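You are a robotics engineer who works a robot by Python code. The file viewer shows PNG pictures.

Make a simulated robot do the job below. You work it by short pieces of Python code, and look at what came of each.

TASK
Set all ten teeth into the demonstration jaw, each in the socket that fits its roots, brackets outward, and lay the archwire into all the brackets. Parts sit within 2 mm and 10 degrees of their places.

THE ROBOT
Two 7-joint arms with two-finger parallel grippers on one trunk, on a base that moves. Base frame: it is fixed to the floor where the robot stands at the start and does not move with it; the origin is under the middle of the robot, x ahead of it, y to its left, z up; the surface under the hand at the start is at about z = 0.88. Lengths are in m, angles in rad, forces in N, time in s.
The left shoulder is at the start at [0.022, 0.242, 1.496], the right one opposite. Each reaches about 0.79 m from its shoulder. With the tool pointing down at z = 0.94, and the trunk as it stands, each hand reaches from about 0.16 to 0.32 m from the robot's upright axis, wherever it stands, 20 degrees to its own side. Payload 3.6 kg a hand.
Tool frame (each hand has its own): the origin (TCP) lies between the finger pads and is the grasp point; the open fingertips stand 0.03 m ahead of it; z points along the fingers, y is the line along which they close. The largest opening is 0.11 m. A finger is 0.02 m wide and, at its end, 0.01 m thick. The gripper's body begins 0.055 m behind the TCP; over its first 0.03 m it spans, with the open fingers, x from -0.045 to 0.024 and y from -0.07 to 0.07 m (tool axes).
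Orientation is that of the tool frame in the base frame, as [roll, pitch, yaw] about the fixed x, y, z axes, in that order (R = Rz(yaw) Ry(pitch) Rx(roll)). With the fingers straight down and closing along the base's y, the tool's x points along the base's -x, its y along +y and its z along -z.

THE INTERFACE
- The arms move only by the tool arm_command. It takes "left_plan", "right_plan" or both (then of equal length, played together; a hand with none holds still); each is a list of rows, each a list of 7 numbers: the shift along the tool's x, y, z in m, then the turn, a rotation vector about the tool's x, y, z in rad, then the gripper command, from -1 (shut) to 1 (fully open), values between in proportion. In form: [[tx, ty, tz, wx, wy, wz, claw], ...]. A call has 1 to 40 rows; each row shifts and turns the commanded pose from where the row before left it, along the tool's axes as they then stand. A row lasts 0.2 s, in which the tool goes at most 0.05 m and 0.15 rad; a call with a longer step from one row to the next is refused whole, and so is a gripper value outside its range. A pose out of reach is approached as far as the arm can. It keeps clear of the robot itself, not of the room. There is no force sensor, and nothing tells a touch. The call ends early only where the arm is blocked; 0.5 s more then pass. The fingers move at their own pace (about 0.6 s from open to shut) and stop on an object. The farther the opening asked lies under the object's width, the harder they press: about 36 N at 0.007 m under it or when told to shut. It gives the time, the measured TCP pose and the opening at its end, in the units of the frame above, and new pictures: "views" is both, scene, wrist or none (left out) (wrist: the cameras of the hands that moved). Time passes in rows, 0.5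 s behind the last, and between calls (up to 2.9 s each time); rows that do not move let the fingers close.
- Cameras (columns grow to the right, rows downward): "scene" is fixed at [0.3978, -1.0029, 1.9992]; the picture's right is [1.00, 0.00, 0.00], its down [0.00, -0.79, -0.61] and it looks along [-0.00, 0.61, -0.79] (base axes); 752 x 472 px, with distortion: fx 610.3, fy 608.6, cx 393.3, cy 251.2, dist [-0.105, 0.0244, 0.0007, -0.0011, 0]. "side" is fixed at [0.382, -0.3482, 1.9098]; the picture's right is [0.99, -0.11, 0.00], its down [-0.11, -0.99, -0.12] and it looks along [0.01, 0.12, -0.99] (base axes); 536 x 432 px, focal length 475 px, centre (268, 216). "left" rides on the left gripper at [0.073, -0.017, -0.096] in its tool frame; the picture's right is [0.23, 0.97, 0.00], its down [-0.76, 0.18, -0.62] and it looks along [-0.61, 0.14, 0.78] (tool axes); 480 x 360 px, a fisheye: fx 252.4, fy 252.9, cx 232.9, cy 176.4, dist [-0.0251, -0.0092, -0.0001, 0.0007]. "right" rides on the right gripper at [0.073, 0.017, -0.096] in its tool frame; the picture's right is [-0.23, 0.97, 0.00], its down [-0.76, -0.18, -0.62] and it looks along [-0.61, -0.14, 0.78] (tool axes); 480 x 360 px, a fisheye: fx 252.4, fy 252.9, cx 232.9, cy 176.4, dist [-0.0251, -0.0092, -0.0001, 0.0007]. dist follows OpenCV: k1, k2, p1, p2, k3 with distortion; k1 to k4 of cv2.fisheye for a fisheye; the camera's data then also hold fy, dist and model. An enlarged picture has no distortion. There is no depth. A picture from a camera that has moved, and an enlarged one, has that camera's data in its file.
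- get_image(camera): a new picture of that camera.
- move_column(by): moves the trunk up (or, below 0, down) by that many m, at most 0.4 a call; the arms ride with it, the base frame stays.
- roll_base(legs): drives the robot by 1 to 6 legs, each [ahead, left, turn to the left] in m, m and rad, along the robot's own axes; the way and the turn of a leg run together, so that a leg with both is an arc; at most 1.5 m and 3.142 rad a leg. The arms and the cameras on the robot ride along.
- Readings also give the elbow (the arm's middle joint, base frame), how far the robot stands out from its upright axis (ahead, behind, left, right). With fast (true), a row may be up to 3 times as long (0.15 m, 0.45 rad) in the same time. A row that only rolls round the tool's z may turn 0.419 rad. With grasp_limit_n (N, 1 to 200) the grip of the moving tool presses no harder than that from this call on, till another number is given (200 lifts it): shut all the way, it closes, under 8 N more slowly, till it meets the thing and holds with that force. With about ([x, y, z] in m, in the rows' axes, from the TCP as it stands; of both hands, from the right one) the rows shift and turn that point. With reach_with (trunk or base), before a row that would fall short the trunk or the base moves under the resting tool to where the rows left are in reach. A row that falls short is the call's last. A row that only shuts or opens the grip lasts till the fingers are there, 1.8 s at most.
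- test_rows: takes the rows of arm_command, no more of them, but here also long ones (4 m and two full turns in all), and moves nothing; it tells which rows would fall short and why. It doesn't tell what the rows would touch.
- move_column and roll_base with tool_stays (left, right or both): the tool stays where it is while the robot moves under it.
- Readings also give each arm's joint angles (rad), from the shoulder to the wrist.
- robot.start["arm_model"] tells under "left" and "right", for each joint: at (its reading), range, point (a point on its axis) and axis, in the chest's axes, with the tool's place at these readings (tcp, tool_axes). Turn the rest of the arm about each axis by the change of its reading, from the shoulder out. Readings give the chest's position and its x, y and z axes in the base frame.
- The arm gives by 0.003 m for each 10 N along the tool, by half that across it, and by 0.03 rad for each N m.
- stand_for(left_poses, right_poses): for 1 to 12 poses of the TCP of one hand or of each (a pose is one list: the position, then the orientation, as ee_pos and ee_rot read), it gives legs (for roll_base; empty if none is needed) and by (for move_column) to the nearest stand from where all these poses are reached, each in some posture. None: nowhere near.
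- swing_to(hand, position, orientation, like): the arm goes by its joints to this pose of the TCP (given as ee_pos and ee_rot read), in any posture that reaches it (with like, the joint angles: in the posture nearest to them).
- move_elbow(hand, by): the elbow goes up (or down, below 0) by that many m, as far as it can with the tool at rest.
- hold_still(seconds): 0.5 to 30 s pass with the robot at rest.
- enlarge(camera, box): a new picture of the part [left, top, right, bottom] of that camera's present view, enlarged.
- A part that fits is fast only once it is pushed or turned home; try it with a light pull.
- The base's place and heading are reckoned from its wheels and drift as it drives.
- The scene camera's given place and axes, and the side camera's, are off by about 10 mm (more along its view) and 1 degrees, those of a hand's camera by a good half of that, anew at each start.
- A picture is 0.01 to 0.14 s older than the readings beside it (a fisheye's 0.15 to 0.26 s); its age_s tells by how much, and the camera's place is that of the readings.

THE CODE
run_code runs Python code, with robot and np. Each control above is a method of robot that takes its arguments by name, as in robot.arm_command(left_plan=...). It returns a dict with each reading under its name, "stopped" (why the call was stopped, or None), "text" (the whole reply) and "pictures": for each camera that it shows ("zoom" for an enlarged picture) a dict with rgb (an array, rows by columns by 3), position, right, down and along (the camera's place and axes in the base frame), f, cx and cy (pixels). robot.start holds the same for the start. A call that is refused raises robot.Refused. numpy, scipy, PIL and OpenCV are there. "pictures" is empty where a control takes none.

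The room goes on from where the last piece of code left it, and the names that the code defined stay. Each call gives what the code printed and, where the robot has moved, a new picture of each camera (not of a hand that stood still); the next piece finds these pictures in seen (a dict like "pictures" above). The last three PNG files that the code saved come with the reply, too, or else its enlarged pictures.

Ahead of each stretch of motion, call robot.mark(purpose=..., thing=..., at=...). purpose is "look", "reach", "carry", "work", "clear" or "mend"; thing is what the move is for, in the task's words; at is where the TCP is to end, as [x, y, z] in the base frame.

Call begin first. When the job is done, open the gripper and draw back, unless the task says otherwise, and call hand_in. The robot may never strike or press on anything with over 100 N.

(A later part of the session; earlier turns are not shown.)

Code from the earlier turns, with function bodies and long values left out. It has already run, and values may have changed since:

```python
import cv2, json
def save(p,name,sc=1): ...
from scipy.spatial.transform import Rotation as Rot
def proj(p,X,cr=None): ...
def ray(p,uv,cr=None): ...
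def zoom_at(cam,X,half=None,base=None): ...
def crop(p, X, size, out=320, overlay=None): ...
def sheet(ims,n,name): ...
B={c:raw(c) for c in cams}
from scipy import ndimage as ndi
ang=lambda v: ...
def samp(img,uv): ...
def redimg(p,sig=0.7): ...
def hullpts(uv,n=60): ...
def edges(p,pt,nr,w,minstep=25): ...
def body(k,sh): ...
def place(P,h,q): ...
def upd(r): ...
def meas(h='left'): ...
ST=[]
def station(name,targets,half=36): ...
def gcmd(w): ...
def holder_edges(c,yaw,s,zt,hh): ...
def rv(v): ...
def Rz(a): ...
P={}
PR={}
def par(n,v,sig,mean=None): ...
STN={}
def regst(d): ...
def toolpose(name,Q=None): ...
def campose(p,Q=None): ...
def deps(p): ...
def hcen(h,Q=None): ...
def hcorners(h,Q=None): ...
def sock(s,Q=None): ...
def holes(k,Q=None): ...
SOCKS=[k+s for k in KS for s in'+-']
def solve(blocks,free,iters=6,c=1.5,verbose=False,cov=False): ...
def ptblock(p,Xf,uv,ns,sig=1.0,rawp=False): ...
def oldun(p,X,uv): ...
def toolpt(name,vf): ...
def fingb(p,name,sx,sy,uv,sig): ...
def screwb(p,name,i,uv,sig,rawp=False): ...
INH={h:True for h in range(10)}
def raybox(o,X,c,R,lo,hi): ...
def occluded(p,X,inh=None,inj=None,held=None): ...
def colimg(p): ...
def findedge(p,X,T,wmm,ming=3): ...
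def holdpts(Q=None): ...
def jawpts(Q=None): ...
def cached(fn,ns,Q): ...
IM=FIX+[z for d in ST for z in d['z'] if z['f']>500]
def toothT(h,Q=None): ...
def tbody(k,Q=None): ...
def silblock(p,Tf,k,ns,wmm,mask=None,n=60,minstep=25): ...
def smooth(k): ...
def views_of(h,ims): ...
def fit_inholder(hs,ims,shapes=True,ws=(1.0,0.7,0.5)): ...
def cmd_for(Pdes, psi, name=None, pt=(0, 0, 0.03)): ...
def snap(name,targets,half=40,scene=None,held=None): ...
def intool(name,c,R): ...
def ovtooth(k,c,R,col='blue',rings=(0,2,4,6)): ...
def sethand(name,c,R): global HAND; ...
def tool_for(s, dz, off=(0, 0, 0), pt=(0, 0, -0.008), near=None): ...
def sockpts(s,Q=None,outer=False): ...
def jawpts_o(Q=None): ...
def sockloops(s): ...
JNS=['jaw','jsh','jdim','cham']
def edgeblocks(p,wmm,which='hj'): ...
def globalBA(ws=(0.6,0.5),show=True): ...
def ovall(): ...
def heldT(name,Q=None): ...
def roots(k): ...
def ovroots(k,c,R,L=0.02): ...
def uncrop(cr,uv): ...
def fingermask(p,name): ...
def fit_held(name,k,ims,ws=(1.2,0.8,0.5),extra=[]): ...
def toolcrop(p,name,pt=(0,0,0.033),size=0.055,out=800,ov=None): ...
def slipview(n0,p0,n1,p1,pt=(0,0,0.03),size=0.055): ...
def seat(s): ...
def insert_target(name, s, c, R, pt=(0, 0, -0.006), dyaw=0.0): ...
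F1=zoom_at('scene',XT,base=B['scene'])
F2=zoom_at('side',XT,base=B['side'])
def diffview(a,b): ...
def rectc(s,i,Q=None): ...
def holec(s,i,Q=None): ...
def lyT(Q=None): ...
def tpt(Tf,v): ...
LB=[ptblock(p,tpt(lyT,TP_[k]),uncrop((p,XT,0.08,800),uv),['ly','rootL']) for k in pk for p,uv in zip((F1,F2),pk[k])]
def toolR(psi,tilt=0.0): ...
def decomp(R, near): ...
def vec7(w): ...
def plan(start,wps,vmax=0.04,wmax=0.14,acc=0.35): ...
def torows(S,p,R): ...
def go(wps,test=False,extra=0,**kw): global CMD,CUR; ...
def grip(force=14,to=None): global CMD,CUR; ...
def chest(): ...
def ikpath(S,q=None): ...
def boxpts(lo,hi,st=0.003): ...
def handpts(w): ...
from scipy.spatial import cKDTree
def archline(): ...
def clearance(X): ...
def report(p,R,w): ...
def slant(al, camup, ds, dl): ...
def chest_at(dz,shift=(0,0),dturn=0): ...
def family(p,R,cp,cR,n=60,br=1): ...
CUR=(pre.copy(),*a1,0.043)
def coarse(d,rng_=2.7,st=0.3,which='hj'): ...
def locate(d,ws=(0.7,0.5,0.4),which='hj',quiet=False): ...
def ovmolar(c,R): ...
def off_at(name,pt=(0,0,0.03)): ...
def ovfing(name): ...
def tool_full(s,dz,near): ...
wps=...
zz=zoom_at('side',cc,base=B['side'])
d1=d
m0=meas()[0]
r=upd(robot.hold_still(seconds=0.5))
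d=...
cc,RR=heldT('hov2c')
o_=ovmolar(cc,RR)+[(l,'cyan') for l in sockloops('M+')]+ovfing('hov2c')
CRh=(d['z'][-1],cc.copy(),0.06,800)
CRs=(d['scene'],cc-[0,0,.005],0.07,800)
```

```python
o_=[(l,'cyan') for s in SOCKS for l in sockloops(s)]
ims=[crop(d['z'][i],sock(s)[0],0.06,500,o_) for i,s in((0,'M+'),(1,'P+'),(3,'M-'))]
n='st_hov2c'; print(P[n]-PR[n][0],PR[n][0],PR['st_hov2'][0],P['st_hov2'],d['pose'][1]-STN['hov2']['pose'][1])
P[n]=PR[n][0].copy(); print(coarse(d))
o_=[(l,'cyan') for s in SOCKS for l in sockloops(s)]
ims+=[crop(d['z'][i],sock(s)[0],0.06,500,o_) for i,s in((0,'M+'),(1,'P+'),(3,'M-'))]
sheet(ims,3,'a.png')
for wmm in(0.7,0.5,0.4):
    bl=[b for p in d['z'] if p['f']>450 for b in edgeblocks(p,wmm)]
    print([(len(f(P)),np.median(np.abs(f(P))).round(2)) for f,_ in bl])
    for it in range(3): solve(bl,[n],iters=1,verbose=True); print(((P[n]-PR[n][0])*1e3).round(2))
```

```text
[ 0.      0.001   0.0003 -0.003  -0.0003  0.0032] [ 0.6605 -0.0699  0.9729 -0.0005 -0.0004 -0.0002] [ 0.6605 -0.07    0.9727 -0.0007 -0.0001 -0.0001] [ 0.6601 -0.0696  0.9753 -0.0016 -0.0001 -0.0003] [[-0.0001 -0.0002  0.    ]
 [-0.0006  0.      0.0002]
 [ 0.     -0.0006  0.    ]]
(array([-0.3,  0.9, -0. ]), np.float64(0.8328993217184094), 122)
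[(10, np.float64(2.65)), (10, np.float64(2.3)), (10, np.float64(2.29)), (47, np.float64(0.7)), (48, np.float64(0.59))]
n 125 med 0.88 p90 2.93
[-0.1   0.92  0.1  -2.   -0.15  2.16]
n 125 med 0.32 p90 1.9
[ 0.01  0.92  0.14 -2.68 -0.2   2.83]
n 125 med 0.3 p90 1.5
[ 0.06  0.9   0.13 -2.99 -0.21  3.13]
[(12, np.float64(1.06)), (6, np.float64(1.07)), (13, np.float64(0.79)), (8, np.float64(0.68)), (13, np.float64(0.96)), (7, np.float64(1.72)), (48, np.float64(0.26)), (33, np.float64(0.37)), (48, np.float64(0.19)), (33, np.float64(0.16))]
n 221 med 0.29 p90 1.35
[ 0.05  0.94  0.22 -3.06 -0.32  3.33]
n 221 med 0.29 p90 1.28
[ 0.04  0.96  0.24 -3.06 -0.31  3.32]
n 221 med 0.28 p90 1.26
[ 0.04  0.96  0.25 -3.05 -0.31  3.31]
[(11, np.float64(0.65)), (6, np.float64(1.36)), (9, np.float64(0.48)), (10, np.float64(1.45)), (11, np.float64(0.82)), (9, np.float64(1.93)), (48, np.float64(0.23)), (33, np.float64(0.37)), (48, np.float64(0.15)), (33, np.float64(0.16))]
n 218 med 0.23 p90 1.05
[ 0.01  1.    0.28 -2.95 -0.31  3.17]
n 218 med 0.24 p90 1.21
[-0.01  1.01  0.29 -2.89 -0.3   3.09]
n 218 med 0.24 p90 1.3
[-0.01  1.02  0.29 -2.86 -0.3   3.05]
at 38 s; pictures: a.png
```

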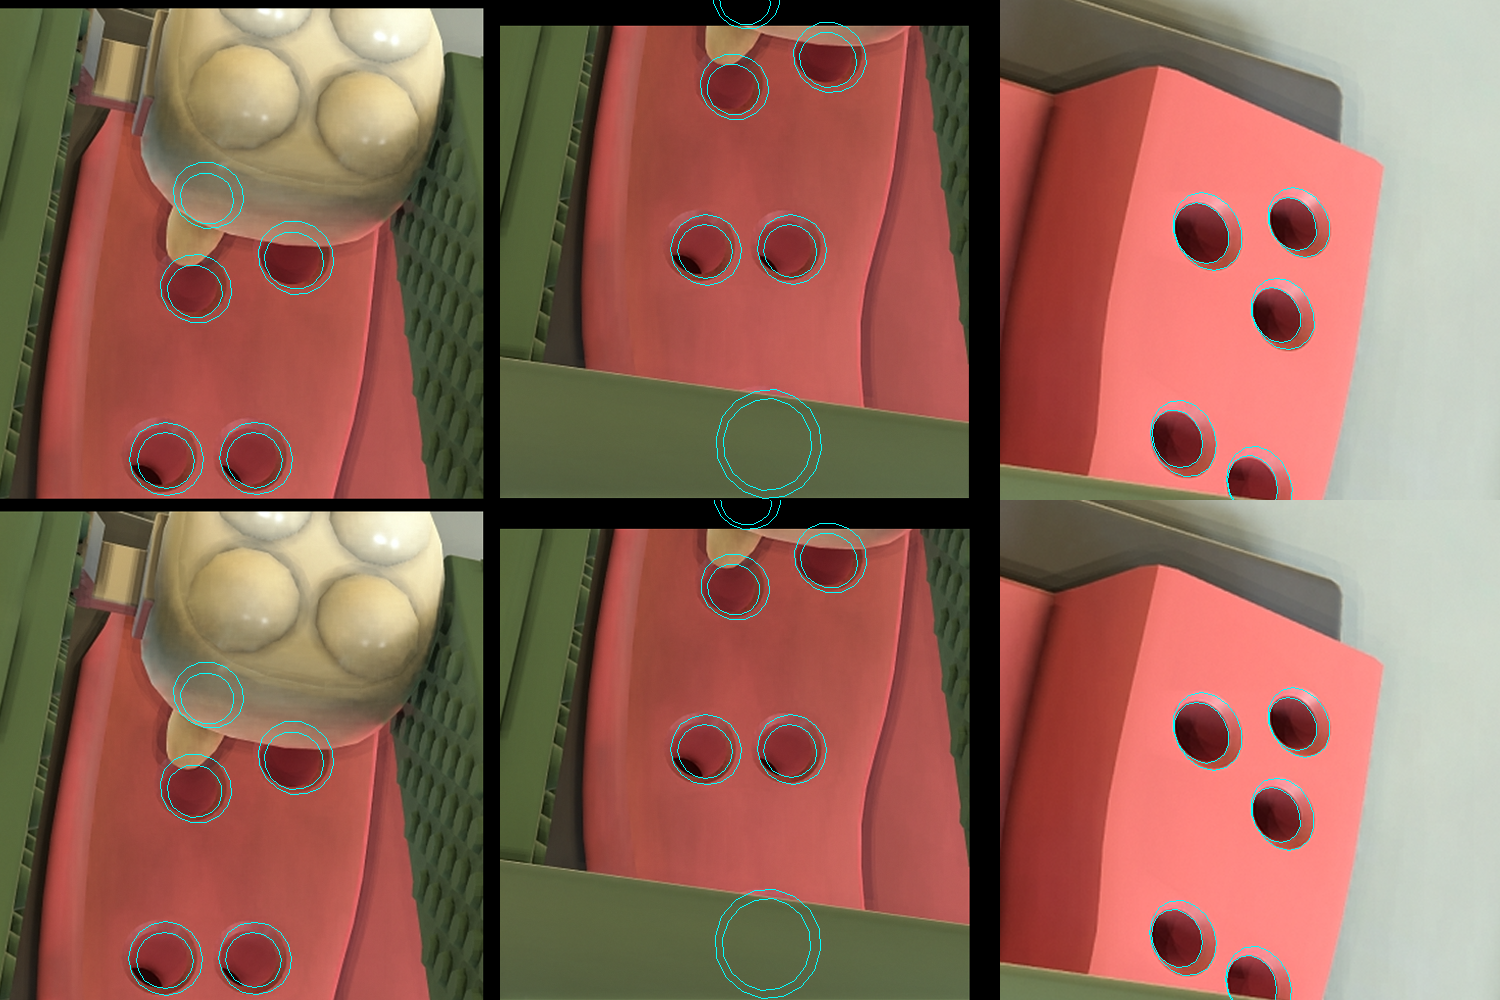

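```python
def visible(p,key,X,marg=4):
    o,R=campose(p); dep=((X-o)@R)[:,2]; uv=proj(p,X); Hh,W=p['rgb'].shape[:2]
    i=np.where((dep>0.01)&(uv[:,0]>marg)&(uv[:,0]<W-marg)&(uv[:,1]>marg)&(uv[:,1]<Hh-marg))[0]
    if not len(i): return i
    if key=='h': return i[~occluded(p,X[i],p.get('inh'),p.get('inj'))]
    if '_dist' not in p:
        c=colimg(p); red=((c[0]>1.45*c[1])&(c[0]>1.3*c[2]))|(c[0]+c[1]+c[2]<70); red=ndi.binary_closing(np.pad(red,6,mode='edge'),iterations=3)[6:-6,6:-6]
        p['_dist']=ndi.distance_transform_edt(red)
    i=i[samp(p['_dist'],uv[i])>0.7e-3*p['f']/dep[i]]
    return i
def coarse(d,rng_=2.7,st=0.27,which='hj'):
    n='st_'+d['name']; g=np.arange(-rng_,rng_+.01,st)*1e-3; Gd=np.stack(np.meshgrid(g,g,g,indexing='ij'),-1).reshape(-1,3); L=[]
    for p in d['z']:
        if p['f']<450: continue
        for key,fn in(('h',holdpts),('j',jawpts)):
            if key not in which: continue
            X,T=fn(P); i=visible(p,key,X,15)
            if len(i)<4: continue
            X,T=X[i],T[i]; uv=proj(p,X); t=proj(p,X+T*1e-4)-uv; t/=np.linalg.norm(t,axis=1,keepdims=True); nn=np.stack([t[:,1],-t[:,0]],1)
            Jn=np.stack([((proj(p,X-e*1e-4)-uv)*nn).sum(1)/1e-4 for e in np.eye(3)],1)
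            s=np.arange(-70,70.1,0.5); pos=uv[:,None]+s[None,:,None]*nn[:,None]; ch=[ndi.gaussian_filter1d(samp(c,pos),3,axis=1,order=1)*2 for c in colimg(p)]
            if key=='j':
                out=np.cross([0,0,1.],T); sg=np.sign(((proj(p,X+out*1e-4)-uv)*nn).sum(1)); pr=np.maximum((ch[0]+ch[1])*sg[:,None],0)
            else: pr=np.sqrt(sum(c**2 for c in ch))
            pr=pr/(pr[:,110:171].max(1,keepdims=True)+3); L.append((X,Jn,np.minimum(pr,1.0)))
    if not L: print('no landmarks'); return np.zeros(3),0,0
    X,Jn,pr=[np.concatenate([l[k] for l in L]) for k in range(3)]
    w=1/(5+np.array([len(a) for a in cKDTree(X).query_ball_point(X,0.02)])); w/=w.sum()
    k=np.clip(np.round((Gd@Jn.T+70)*2).astype(int),0,280); sc=pr[np.arange(len(X))[None,:],k]@w-0.002*(Gd**2).sum(1)*1e6
    j=sc.argmax(); P[n][:3]+=Gd[j]; return Gd[j]*1e3,sc[j],len(X)
def edgeblocks(p,wmm,which='hj'):
    out=[]
    for key,fn,ns in(('h',holdpts,['hold']),('j',jawpts,JNS),('jo',jawpts_o,JNS)):
        if key[0] not in which: continue
        if key=='jo' and wmm>0.55: continue
        X,T=fn(P); i=visible(p,key,X)
        if key=='jo' and len(i):
            o,R=campose(p); dep=((X[i]-o)@R)[:,2]; i=i[(p['f']/dep>4500)&(np.linalg.norm(proj(p,X[i])-proj(p,jawpts(P)[0][i]),axis=1)>4.0)]
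        if len(i)<4: continue
        e,n,ok,ppm=findedge(p,X[i],T[i],min(wmm,0.35) if key=='jo' else wmm,2 if key=='jo' else 3); i,e,n=i[ok],e[ok],n[ok]
        if len(i)<4: continue
        sig=max(0.7,(0.2 if key=='h' else 0.15)*ppm)*max(1,np.sqrt(len(i)/40))
        out.append((lambda Q,i=i,e=e,n=n,fn=fn,ns=ns,sig=sig:((proj(p,cached(fn,ns,Q)[i])-e)*n).sum(1)/sig,deps(p)+ns))
    return out
ST[:]=[s for s in ST if s['name'] not in('hov2b',)]
# pictures taken right after a move may lag: loosen those stations' ties to the readings
for nme in('high','atT4','hoverM+','inM+','nearLy','hov2','gripT4','gripLy'):
    m,s=PR['st_'+nme]; PR['st_'+nme]=(m,np.array([.0016]*3+[.002]*3))
for s in ST:
    if s['name'] in('hoverM+','inM+','preLy','nearLy','gripLy','hov2','hov2c'): locate(s)
globalBA((0.5,0.4),show=False)
for k in('hc','scene','side','hold','jaw','jsh','jdim','cham','fing'): print(k,P[k])
d=STN['hov2c']; locate(d)
cc,RR=heldT('hov2c'); o_=ovmolar(cc,RR)+[(l,'cyan') for l in sockloops('M+')]+ovfing('hov2c')
CRh=(d['z'][-1],cc.copy(),0.06,800); CRs=(d['scene'],cc-[0,0,.005],0.07,800)
zz=zoom_at('side',cc,base=B['side']); zz['sst']='hov2c'; CRd=(zz,cc.copy(),0.07,800)
sheet([crop(*CRh,o_),crop(*CRs,o_),crop(*CRd,o_)],2,'a.png')
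```

```text
n 527 med 0.15 p90 0.43
hoverM+ coarse [1.1 0.  0.5] 0.73 298 vis-read [ 0.7  0.1  0.4  3.4  0.2 -0.1] act-cmd [-0.5 -1.1 -0.8] [ 2.2 -4.  -1.7]
n 650 med 0.14 p90 0.41
inM+ coarse [-0.3 -0.8  0.5] 0.67 366 vis-read [ 0.  -0.8  0.5 -3.8  1.  -0.6] act-cmd [-0.8 -2.2 -0.2] [-1.5 -0.5 -5. ]
n 125 med 0.09 p90 0.24
preLy coarse [-0.3  0.3  0.3] 0.82 68 vis-read [-0.3  0.3  0.2  0.   0.  -0.2] act-cmd [-0.2  0.4 -1.9] [ 2.3 -1.7 -4.2]
n 278 med 0.2 p90 0.65
nearLy coarse [ 0.8 -0.3 -0.3] 0.6 145 vis-read [ 0.7 -0.3 -0.3  0.   0.4 -0.8] act-cmd [ 0.1  0.6 -1.3] [-3.   0.7 -0.3]
n 104 med 0.25 p90 1.7
gripLy coarse [ 0.   1.4 -0.5] 0.51 64 vis-read [ 0.2 -0.2 -1.4  0.5  0.2 -0.1] act-cmd [-0.2  0.6 -1.9] [-0.5  0.8  0.9]
n 552 med 0.14 p90 0.41
hov2 coarse [-0.3  0.5  2.7] 0.6 292 vis-read [-0.5  0.5  2.7 -0.6  0.2 -0.1] act-cmd [0.1 2.3 2.6] [ 0.8 -2.1 -2.2]
n 534 med 0.17 p90 0.42
hov2c coarse [-0.3  0.  -1.1] 0.67 292 vis-read [-0.2  0.  -1.1 -0.2 -0.1 -0.2] act-cmd [ 0.3  2.  -0.9] [ 1.6 -1.7 -1.7]
n 6678 med 0.16 p90 0.73
n 6676 med 0.15 p90 0.69
hc [ 0.0718 -0.0164 -0.0993 -0.0067  0.0219  0.0142]
scene [ 0.011  -0.0006  0.0217  0.0099 -0.0148 -0.0079]
side [-0.0013 -0.0094  0.0142  0.0048  0.0025 -0.0136]
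hold [ 0.4492 -0.2355 -0.4283  0.0748  0.0618  0.0358  0.9112  0.023 ]
jaw [ 0.6001 -0.1176  2.9198  0.9213]
jsh [-0.      0.0124  0.1734 -0.0074  0.0336  0.5795 -0.0243  0.0473  1.0472 -0.0458  0.055   1.292  -0.0718  0.0568  1.4482]
jdim [0.0037 0.0058 0.0048 0.0038 0.0053 0.0052 0.0033 0.0057 0.006  0.0033 0.0037]
cham [0.001 0.001]
fing [0.0097 0.0009 0.0297]
n 536 med 0.14 p90 0.37
hov2c coarse [ 0.   0.  -0.8] 0.69 292 vis-read [-0.1  0.  -0.7 -0.2 -0.3  0.2] act-cmd [ 0.5  2.  -0.5] [ 1.9 -1.5 -1.9]
at 38 s; pictures: a.png
```

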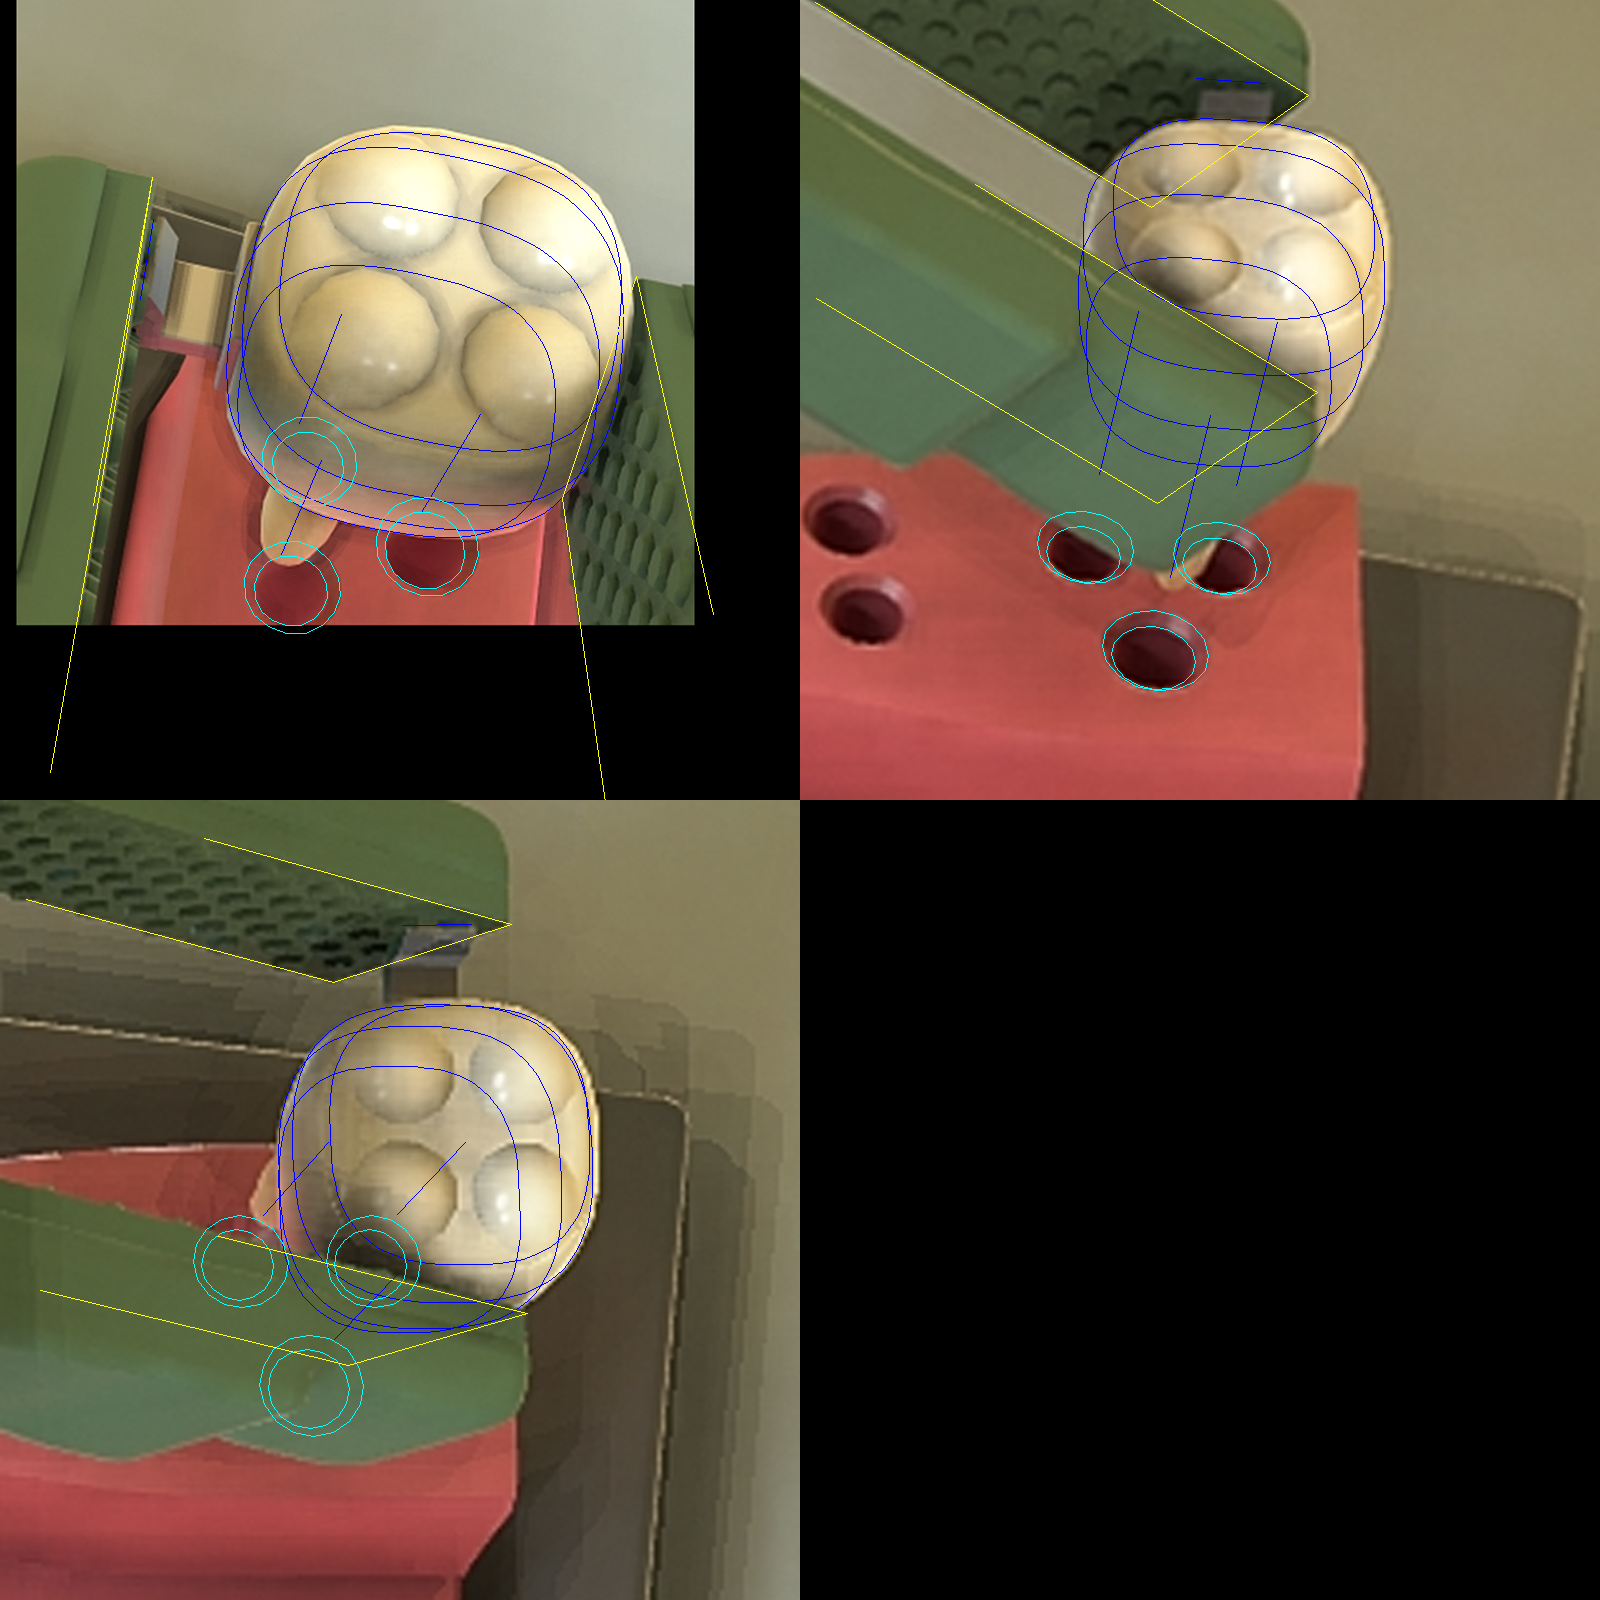

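```python
ROOT={'M':[(5.17,6.0,3.0),(5.17,-6.0,3.0),(-6.27,0,3.4)],'P':[(5.2,0,3.0),(-5.2,0,3.0)],'C':[(0,0,5.0)]}
RT=np.array([0,1.5,4,7,10,21]); par('rprof',[0.35,0.58,0.82,0.95],0.15); A24=np.linspace(0,2*np.pi,24,endpoint=False)
def rootpts(k,j,Q=None):
    Q=P if Q is None else Q
    x,y,r=ROOT[k][j]; L=Q['rootL'][0]*1e3; f=np.concatenate([Q['rprof'],[1,1]])
    return np.stack([x+r*f[:,None]*np.cos(A24),y+r*f[:,None]*np.sin(A24),np.repeat((-L+RT)[:,None],24,1)],-1).reshape(-1,3)*1e-3
def inhull(uv,pts,m=0):
    hl=cv2.convexHull(pts.astype(np.float32)); return np.array([cv2.pointPolygonTest(hl,(float(u),float(v)),True)>-m for u,v in uv])
def rootblock(p,Tf,k,j,ns,wmm,mask=None):
    c,R=Tf(P); X=rootpts(k,j)@R.T+c; uv=proj(p,X); pt,nr=hullpts(uv,70); o,Rc=campose(p); ppm=p['f']/((c-o)@Rc)[2]*1e-3
    w=max(1.6,wmm*ppm); s=np.arange(-w,w+.01,.25); pos=pt[:,None]+s[None,:,None]*nr[:,None]
    g=ndi.gaussian_filter1d(np.sqrt(sum(np.gradient(samp(ch,pos),axis=1)**2 for ch in colimg(p)))*4,1.5,axis=1); jj=g.argmax(1); e=pt+s[jj][:,None]*nr
    Hh,W=p['rgb'].shape[:2]; ok=(jj>1)&(jj<len(s)-2)&(g.max(1)>6)&(pt[:,0]>w+2)&(pt[:,0]<W-w-2)&(pt[:,1]>w+2)&(pt[:,1]<Hh-w-2)
    ok&=~inhull(pt,proj(p,tbody(k)@R.T+c),0.8*ppm)
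    for j2 in range(len(ROOT[k])):
        if j2!=j: ok&=~inhull(pt,proj(p,rootpts(k,j2)@R.T+c),0.4*ppm)
    if mask is not None:
        Xs=X[(uv@nr.T).argmax(0)]; oo,dd=ray(p,pt); ok&=~mask(oo+dd*((Xs-oo)*dd).sum(1)[:,None])
    e,nr=e[ok],nr[ok]; sig=max(0.6,0.15*ppm)
    def f(Q):
        c,R=Tf(Q); return ((proj(p,rootpts(k,j,Q)@R.T+c,Q)@nr.T).max(0)-(e*nr).sum(1))/sig if len(e) else np.zeros(0)
    return f,deps(p)+ns+['rootL','rprof']
lyv=[F1,F2,STN['preLy']['z'][0],STN['nearLy']['z'][0]]
P['shM'][0]=0.0195
for wmm in(0.8,0.6,0.5,0.4):
    bl=[silblock(p,lyT,'M',['ly'],wmm,minstep=10) for p in lyv]+[rootblock(p,lyT,'M',j,['ly'],wmm) for p in lyv for j in range(3)]
    bl+=[silblock(p,lambda Q,h=h:toothT(h,Q),'M',[f't{h}'],wmm,mask=lambda X,p=p,h=h:occluded(p,X,{j:v and j!=h for j,v in p.get('inh',INH).items()},{})) for h in(4,7) for p in views_of(h,IM+STN['atT4']['z'])]
    solve(bl+LB+[smooth('M')],['ly','rootL','rprof','shM','t4','t7'],iters=3,verbose=True)
print(P['rootL'],P['rprof'],(P['shM']*1e3).round(1),P['t4'],P['t7'])
def fit_held(name,k,ims,ws=(1.0,0.7,0.5,0.4),extra=[],useroot=True):
    Tf=lambda Q:heldT(name,Q)
    for wmm in ws:
        bl=[silblock(p,Tf,k,['ih'],wmm,mask=fingermask(p,name),n=90,minstep=10) for p in ims]
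        if useroot: bl+=[rootblock(p,Tf,k,j,['ih'],wmm,mask=fingermask(p,name)) for p in ims for j in range(len(ROOT[k]))]
        sd=solve(bl+extra,['ih'],iters=3,verbose=wmm==ws[-1],cov=True)
    print('in hand',(P['ih'][:3]*1e3).round(2),np.degrees(P['ih'][3:]).round(2),'moved',((P['ih']-PR['ih'][0])[:3]*1e3).round(2),'sd',(sd['ih']*1e3).round(1),[len(f(P)) for f,_ in bl])
def ovheld(p,k,c,R):
    out=[]
    for X in [tbody(k)]+[rootpts(k,j) for j in range(len(ROOT[k]))]:
        W=X@R.T+c; i=cv2.convexHull(proj(p,W).astype(np.float32),returnPoints=False)[:,0]; out.append((W[np.append(i,i[0])],'blue'))
    return out
def status(name,s,L=0.0217):
    c,R=heldT(name); cs,bs=seat(s); Rs=Rz(bs)
    print(name,'origin',((c-cs)@Rs*1e3).round(2),'tip',((c+R@[0,0,-L]-cs)@Rs*1e3).round(2),'rot',np.degrees(Rot.from_matrix(Rs.T@R).as_euler('xyz')).round(2)); return c,R
fit_held('hov2c','M',[d['z'][-1],d['scene'],zz]); cc,RR=status('hov2c','M+')
sk=[(l,'cyan') for l in sockloops('M+')]
sheet([crop(*cr[:3],660,ovheld(cr[0],'M',cc,RR)+sk) for cr in(CRh,CRs,CRd)],3,'a.png')
c,R=lyT(); sheet([crop(p,c,0.07,500,ovheld(p,'M',c,R)) for p in lyv],4,'b.png')
```

```text
n 1191 med 0.37 p90 1.02
n 1156 med 0.38 p90 1.03
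n 1146 med 0.36 p90 0.98
n 1158 med 0.32 p90 1.02
[0.0217] [0.2655 0.4986 0.7671 0.9061] [18.4  2.7 10.5 11.6 12.3 12.8 12.9 12.6 11.6 12.  13.2 13.5 13.4 13.3 12.9 11.6] [ 0.0002  0.      0.0001 -0.0065  0.0065  2.3647] [ 0.0001  0.     -0.0001 -0.0026  0.0032  2.9175]
n 169 med 0.27 p90 0.93
in hand [-4.69  3.4  31.5 ] [ 0.05 -0.15  0.14] moved [-0.03  0.06  0.21] sd [0.1 0.  0.1 7.3 2.4 3.1] [45, 31, 49, 28, 0, 0, 0, 0, 0, 16, 0, 0]
hov2c origin [ 1.97 -0.26 29.04] tip [ 2.07 -0.23  7.34] rot [ 0.08 -0.26 -0.02]
at 38 s; pictures: a.png, b.png
```

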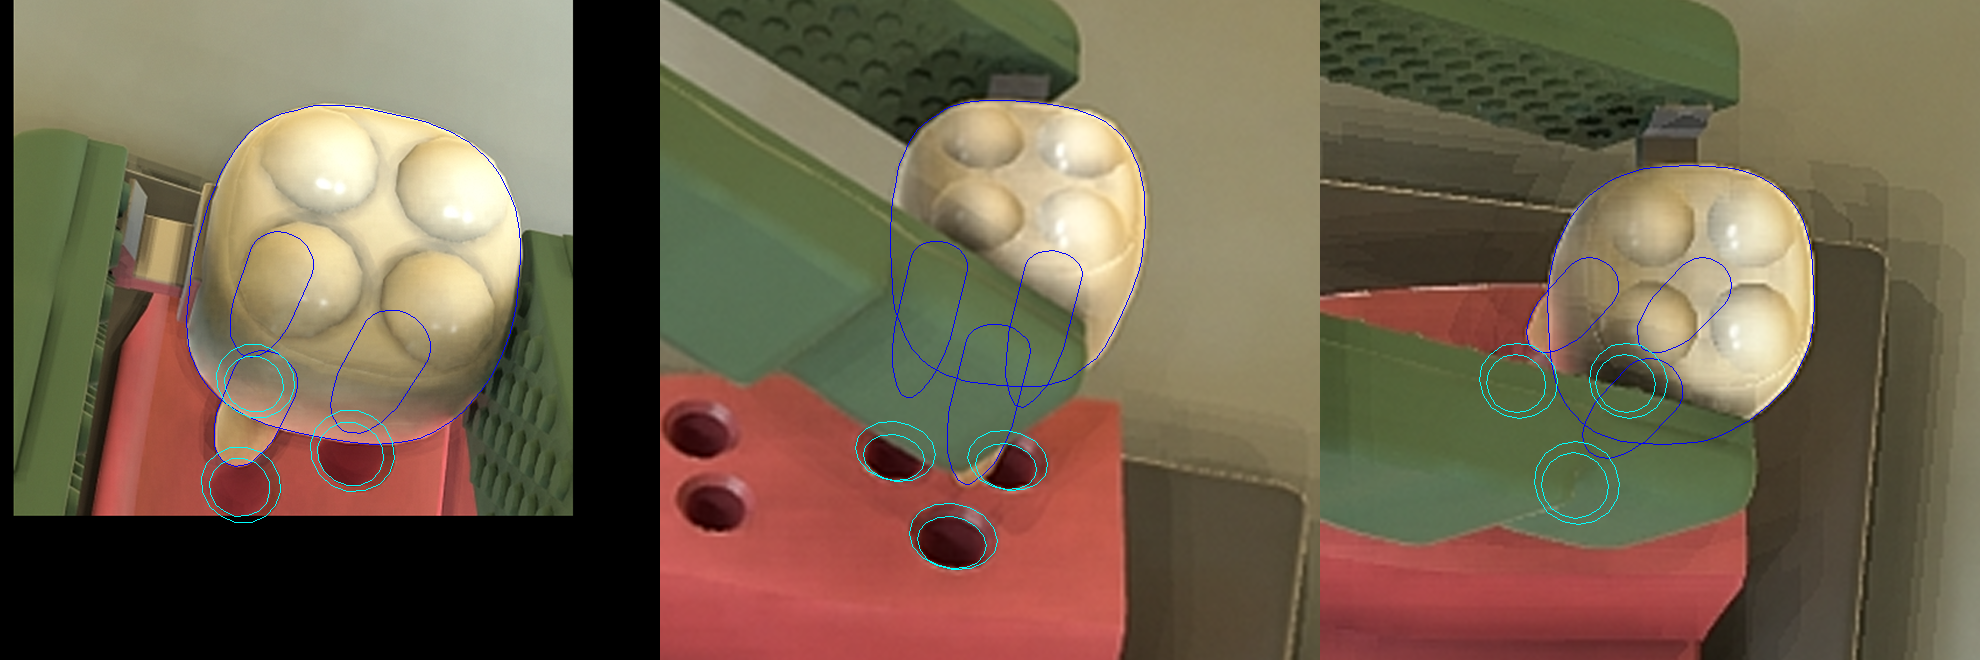

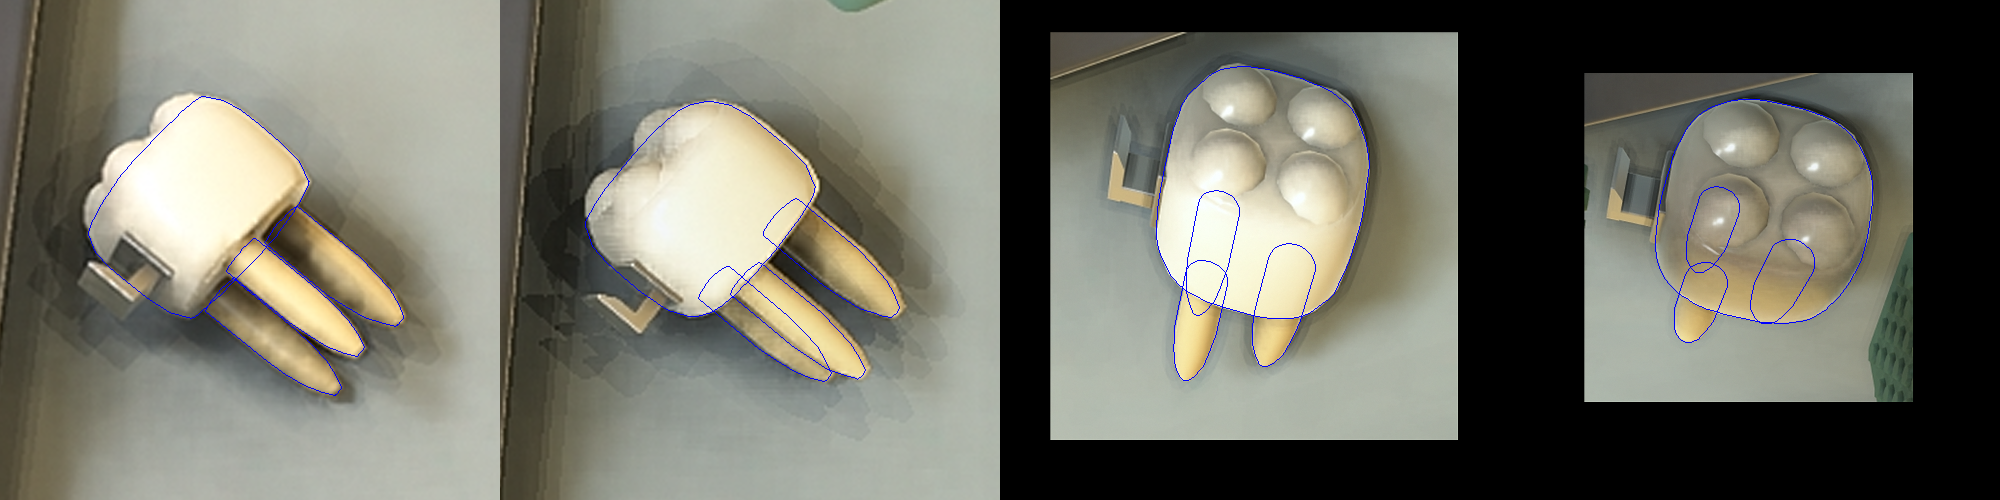

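```python
RL_={'M':0.0217}
def aim(name,s,tipz,bias=(0,0),fixtilt=False):
    # commanded pose that puts the root tips at tipz over the socket, centred and with the right heading
    k=s[0]; L=RL_[k]; c,R=heldT(name); cs,bs=seat(s); Rs=Rz(bs); cp,cR=STN[name]['cmd']
    da=np.arctan2(*(Rs.T@R[:,0])[1::-1]); W=Rs@R.T if fixtilt else Rz(-da)
    if not fixtilt and abs(da)<np.radians(0.5): W=np.eye(3)
    tip=c+R@[0,0,-L]; pn=cs+Rs@[bias[0]*1e-3,bias[1]*1e-3,tipz]+W@(cp-tip); return (pn,*decomp(W@cR,CUR[1]))
cnt=[0]
def measure(s,k=None,others=(),fit=True,show=True,side=True):
    global d,CRV
    k=s[0] if k is None else k; cnt[0]+=1; name=f'{s}{cnt[0]}'
    tp,tR=meas(); ctr=tp+tR@P['ih'][:3]
    d=snap(name,[sock(o)[0] for o in(s,)+tuple(others)]+[ctr],half=40,scene=sock(s)[0]+[0,0,0.015],held=k); locate(d)
    ims=[d['z'][-1],d['scene']]
    if side: z=zoom_at('side',ctr,base=B['side']); z['sst']=name; d['side']=z; ims.append(z)
    prev=P['ih'].copy()
    if fit: fit_held(name,k,ims[:2] if side=='show' else ims); print('  slip since last',((P['ih']-prev)[:3]*1e3).round(2),np.degrees((P['ih']-prev)[3:]).round(2))
    c,R=status(name,s,RL_[k]); sk=[(l,'cyan') for l in sockloops(s)]
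    if show: sheet([crop(p,c-[0,0,0.003],0.06,660,ovheld(p,k,c,R)+sk) for p in ims],len(ims),'a.png')
    return name
w=aim('hov2c','M+',0.002); print(w,CUR)
go([(*w,0,0.004)],extra=2)
nm=measure('M+',others=('P+','M-'))
```

```text
(array([ 0.6595, -0.0739,  0.9674]), np.float64(-185.49713829834616), (np.float64(-0.06744544030251784), np.float64(55.00427912808038))) (array([ 0.6599, -0.0719,  0.9727]), np.float64(-185.49713829834616), (np.float64(-0.06744544030251842), np.float64(55.00427912808039)), np.float64(0.0))
4 rows t 38.6 cmd [ 0.6595 -0.0739  0.9674] meas-cmd mm [0.4 2.1 1.1] rot mrad [ 3.4 -2.3  0.2] w 0.0329 q [1.115, 1.861, -1.768, 2.009, 0.274, -0.948, -0.853] elb [0.3901, 0.1255, 1.2709]
n 343 med 0.12 p90 0.35
M+1 coarse [-0.3  0.  -0.3] 0.64 185 vis-read [-0.3 -0.2 -0.7 -0.3 -0.2 -0.5] act-cmd [-0.8  1.5 -0.5] [ 2.5 -2.  -1.1]
n 160 med 0.6 p90 1.28
in hand [-4.82  3.43 31.87] [ 0.09 -0.33  0.24] moved [-0.16  0.1   0.58] sd [0.1 0.  0.1 7.9 2.6 3.4] [48, 28, 42, 28, 0, 0, 0, 0, 0, 14, 0, 0]
  slip since last [-0.13  0.03  0.37] [ 0.04 -0.18  0.1 ]
M+1 origin [-0.74  0.98 23.47] tip [-0.59  1.07  1.77] rot [ 0.23 -0.4   0.  ]
at 39 s; pictures: scene, left, side, a.png
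```

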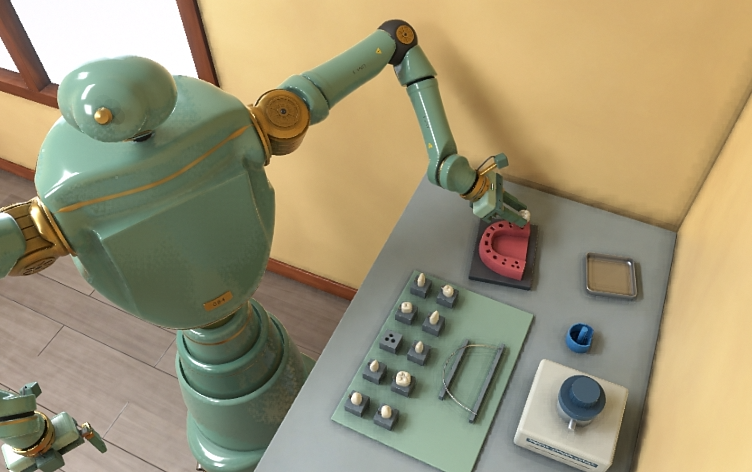

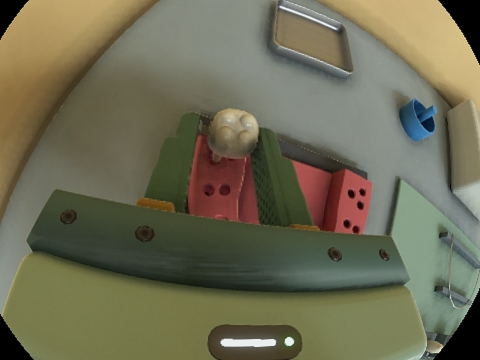

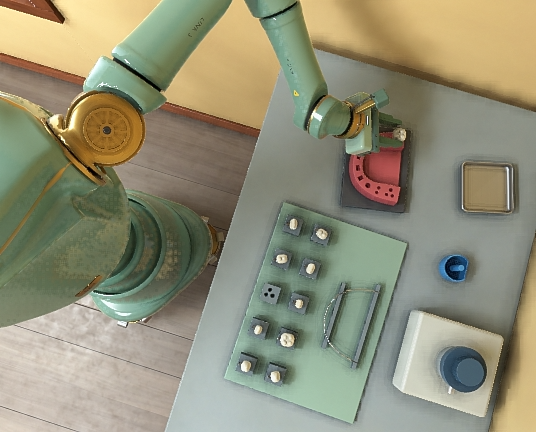

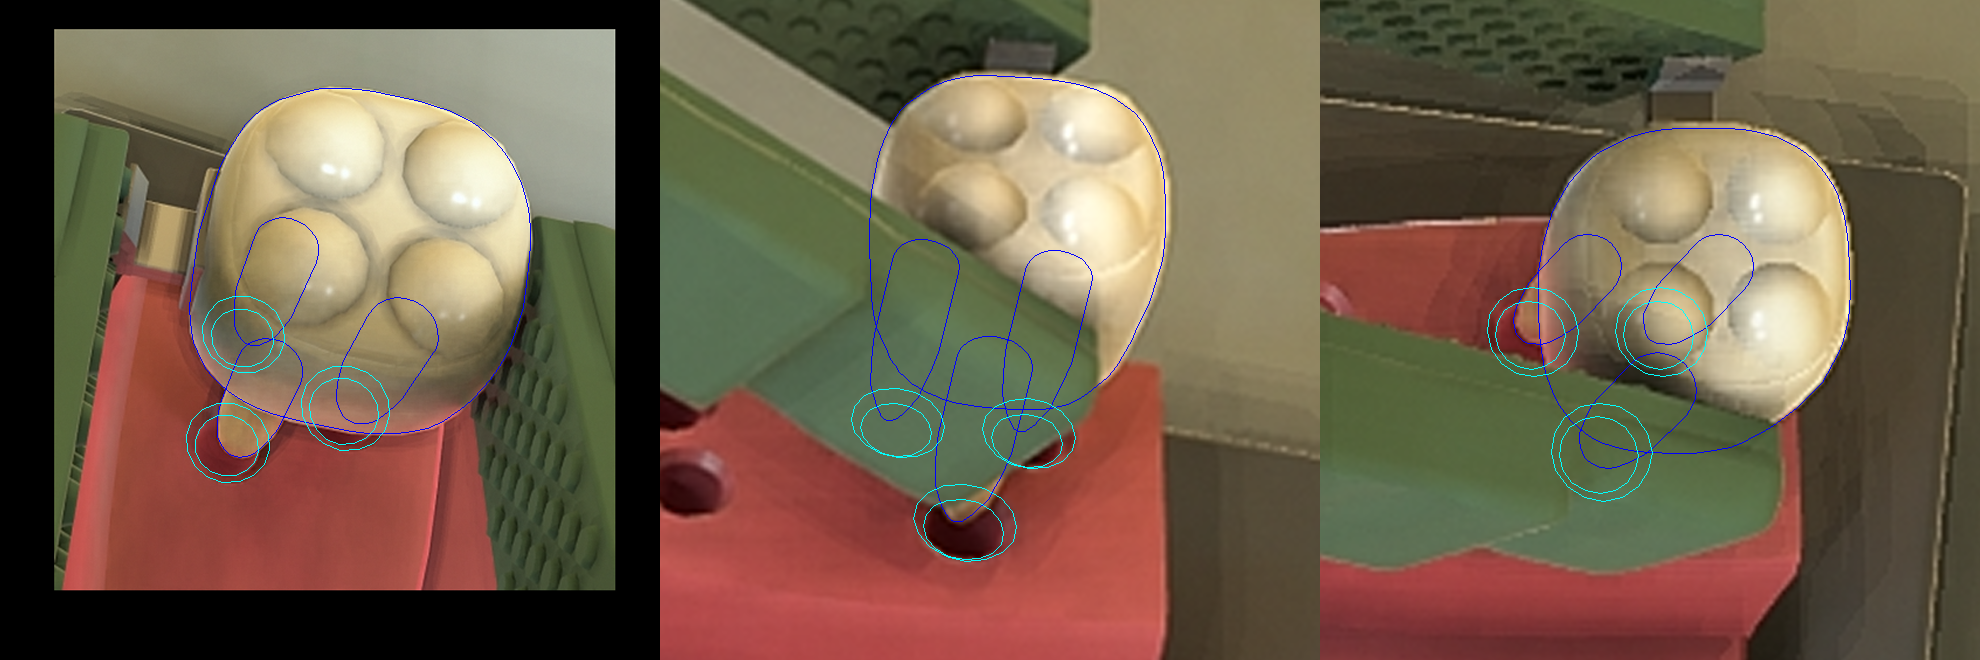

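```python
def rest(t=0.5):
    m0=meas()[0]; r=upd(robot.hold_still(seconds=t)); print('rest t',r['time_s'],((meas()[0]-m0)*1e3).round(1),'w',r['left_width'])
ST[:]=[s for s in ST if s['name']!=nm]
rest(); nm=measure('M+',others=('P+','M-'))
```

```text
rest t 39.1 [0. 0. 0.] w 0.0329
n 243 med 0.24 p90 1.35
M+2 coarse [0.  1.1 0.3] 0.63 184 vis-read [ 0.2  0.3 -0.6  0.1 -0.6  0.4] act-cmd [-0.4  1.9 -0.4] [ 3.1 -1.6 -2.1]
n 160 med 0.25 p90 1.06
in hand [-4.99  3.46 31.91] [ 0.23 -0.06  0.21] moved [-0.33  0.13  0.62] sd [0.1 0.  0.1 7.2 2.5 3.2] [48, 28, 44, 27, 0, 0, 0, 0, 0, 13, 0, 0]
  slip since last [-0.16  0.03  0.05] [ 0.15  0.27 -0.03]
M+2 origin [-0.27  0.7  23.37] tip [-0.08  0.69  1.67] rot [-0.02 -0.49  0.08]
at 39 s; pictures: scene, side, a.png
```

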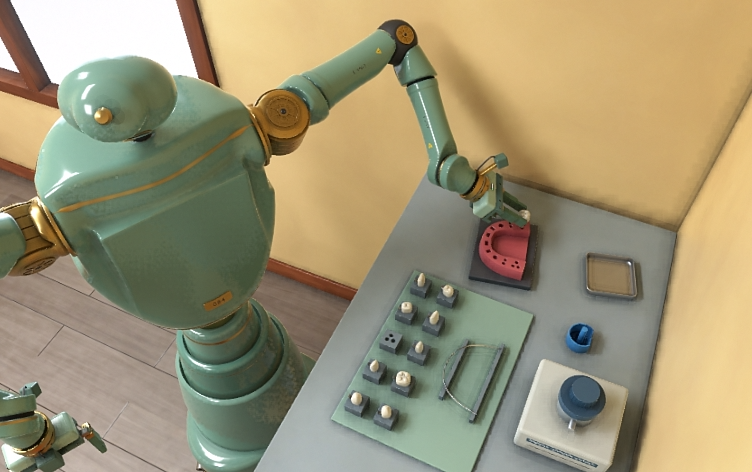

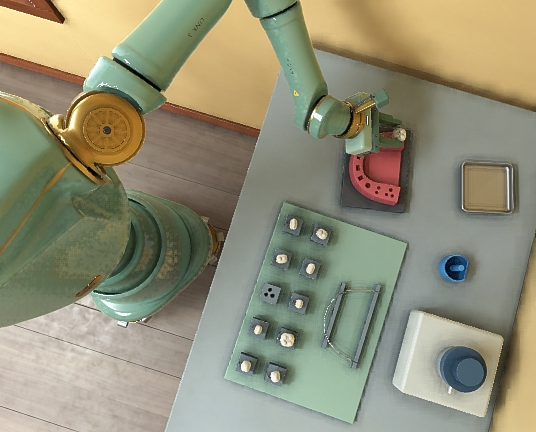

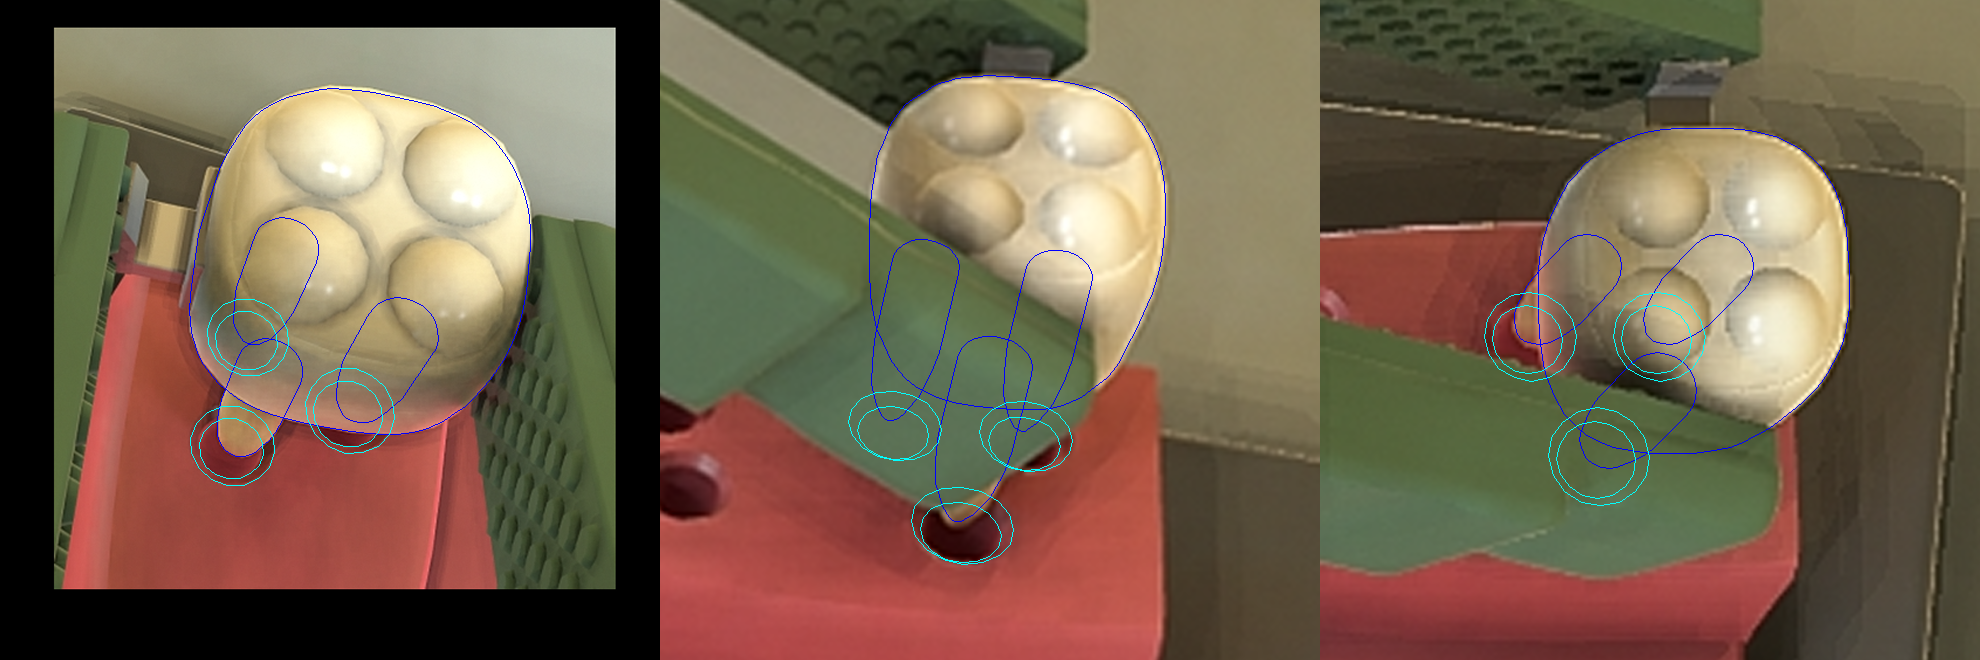

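```python
d1=STN['M+1']; d2=STN['M+2']
print([(a['f'],a['cx'],a['cy'],b['f'],b['cx'],b['cy']) for a,b in zip(d1['z'],d2['z'])])
o_=[(l,'cyan') for s in SOCKS for l in sockloops(s)]
sheet([crop(dd['z'][i],sock(s)[0],0.04,520,o_) for dd in(d1,d2) for i,s in((0,'M+'),(1,'P+'),(2,'M-'))],3,'a.png')
print(P['st_M+1'],P['st_M+2'],PR['st_M+1'][0],PR['st_M+2'][0])
```

```text
[(1468.0, 294.3, 363.7, 1468.0, 294.3, 363.7), (1465.6, 336.6, 145.3, 1465.6, 336.6, 145.3), (1076.5, -369.9, 126.1, 1076.5, -369.9, 126.1), (1453.8, 257.6, 447.0, 1453.8, 257.6, 447.0)]
[ 0.6587 -0.0724  0.9669 -0.0016 -0.0002 -0.    ] [ 0.6591 -0.072   0.967  -0.0002 -0.0007  0.001 ] [ 0.659  -0.0722  0.9676 -0.0013 -0.      0.0005] [ 0.6589 -0.0723  0.9676 -0.0003 -0.      0.0006]
at 39 s; pictures: a.png
```

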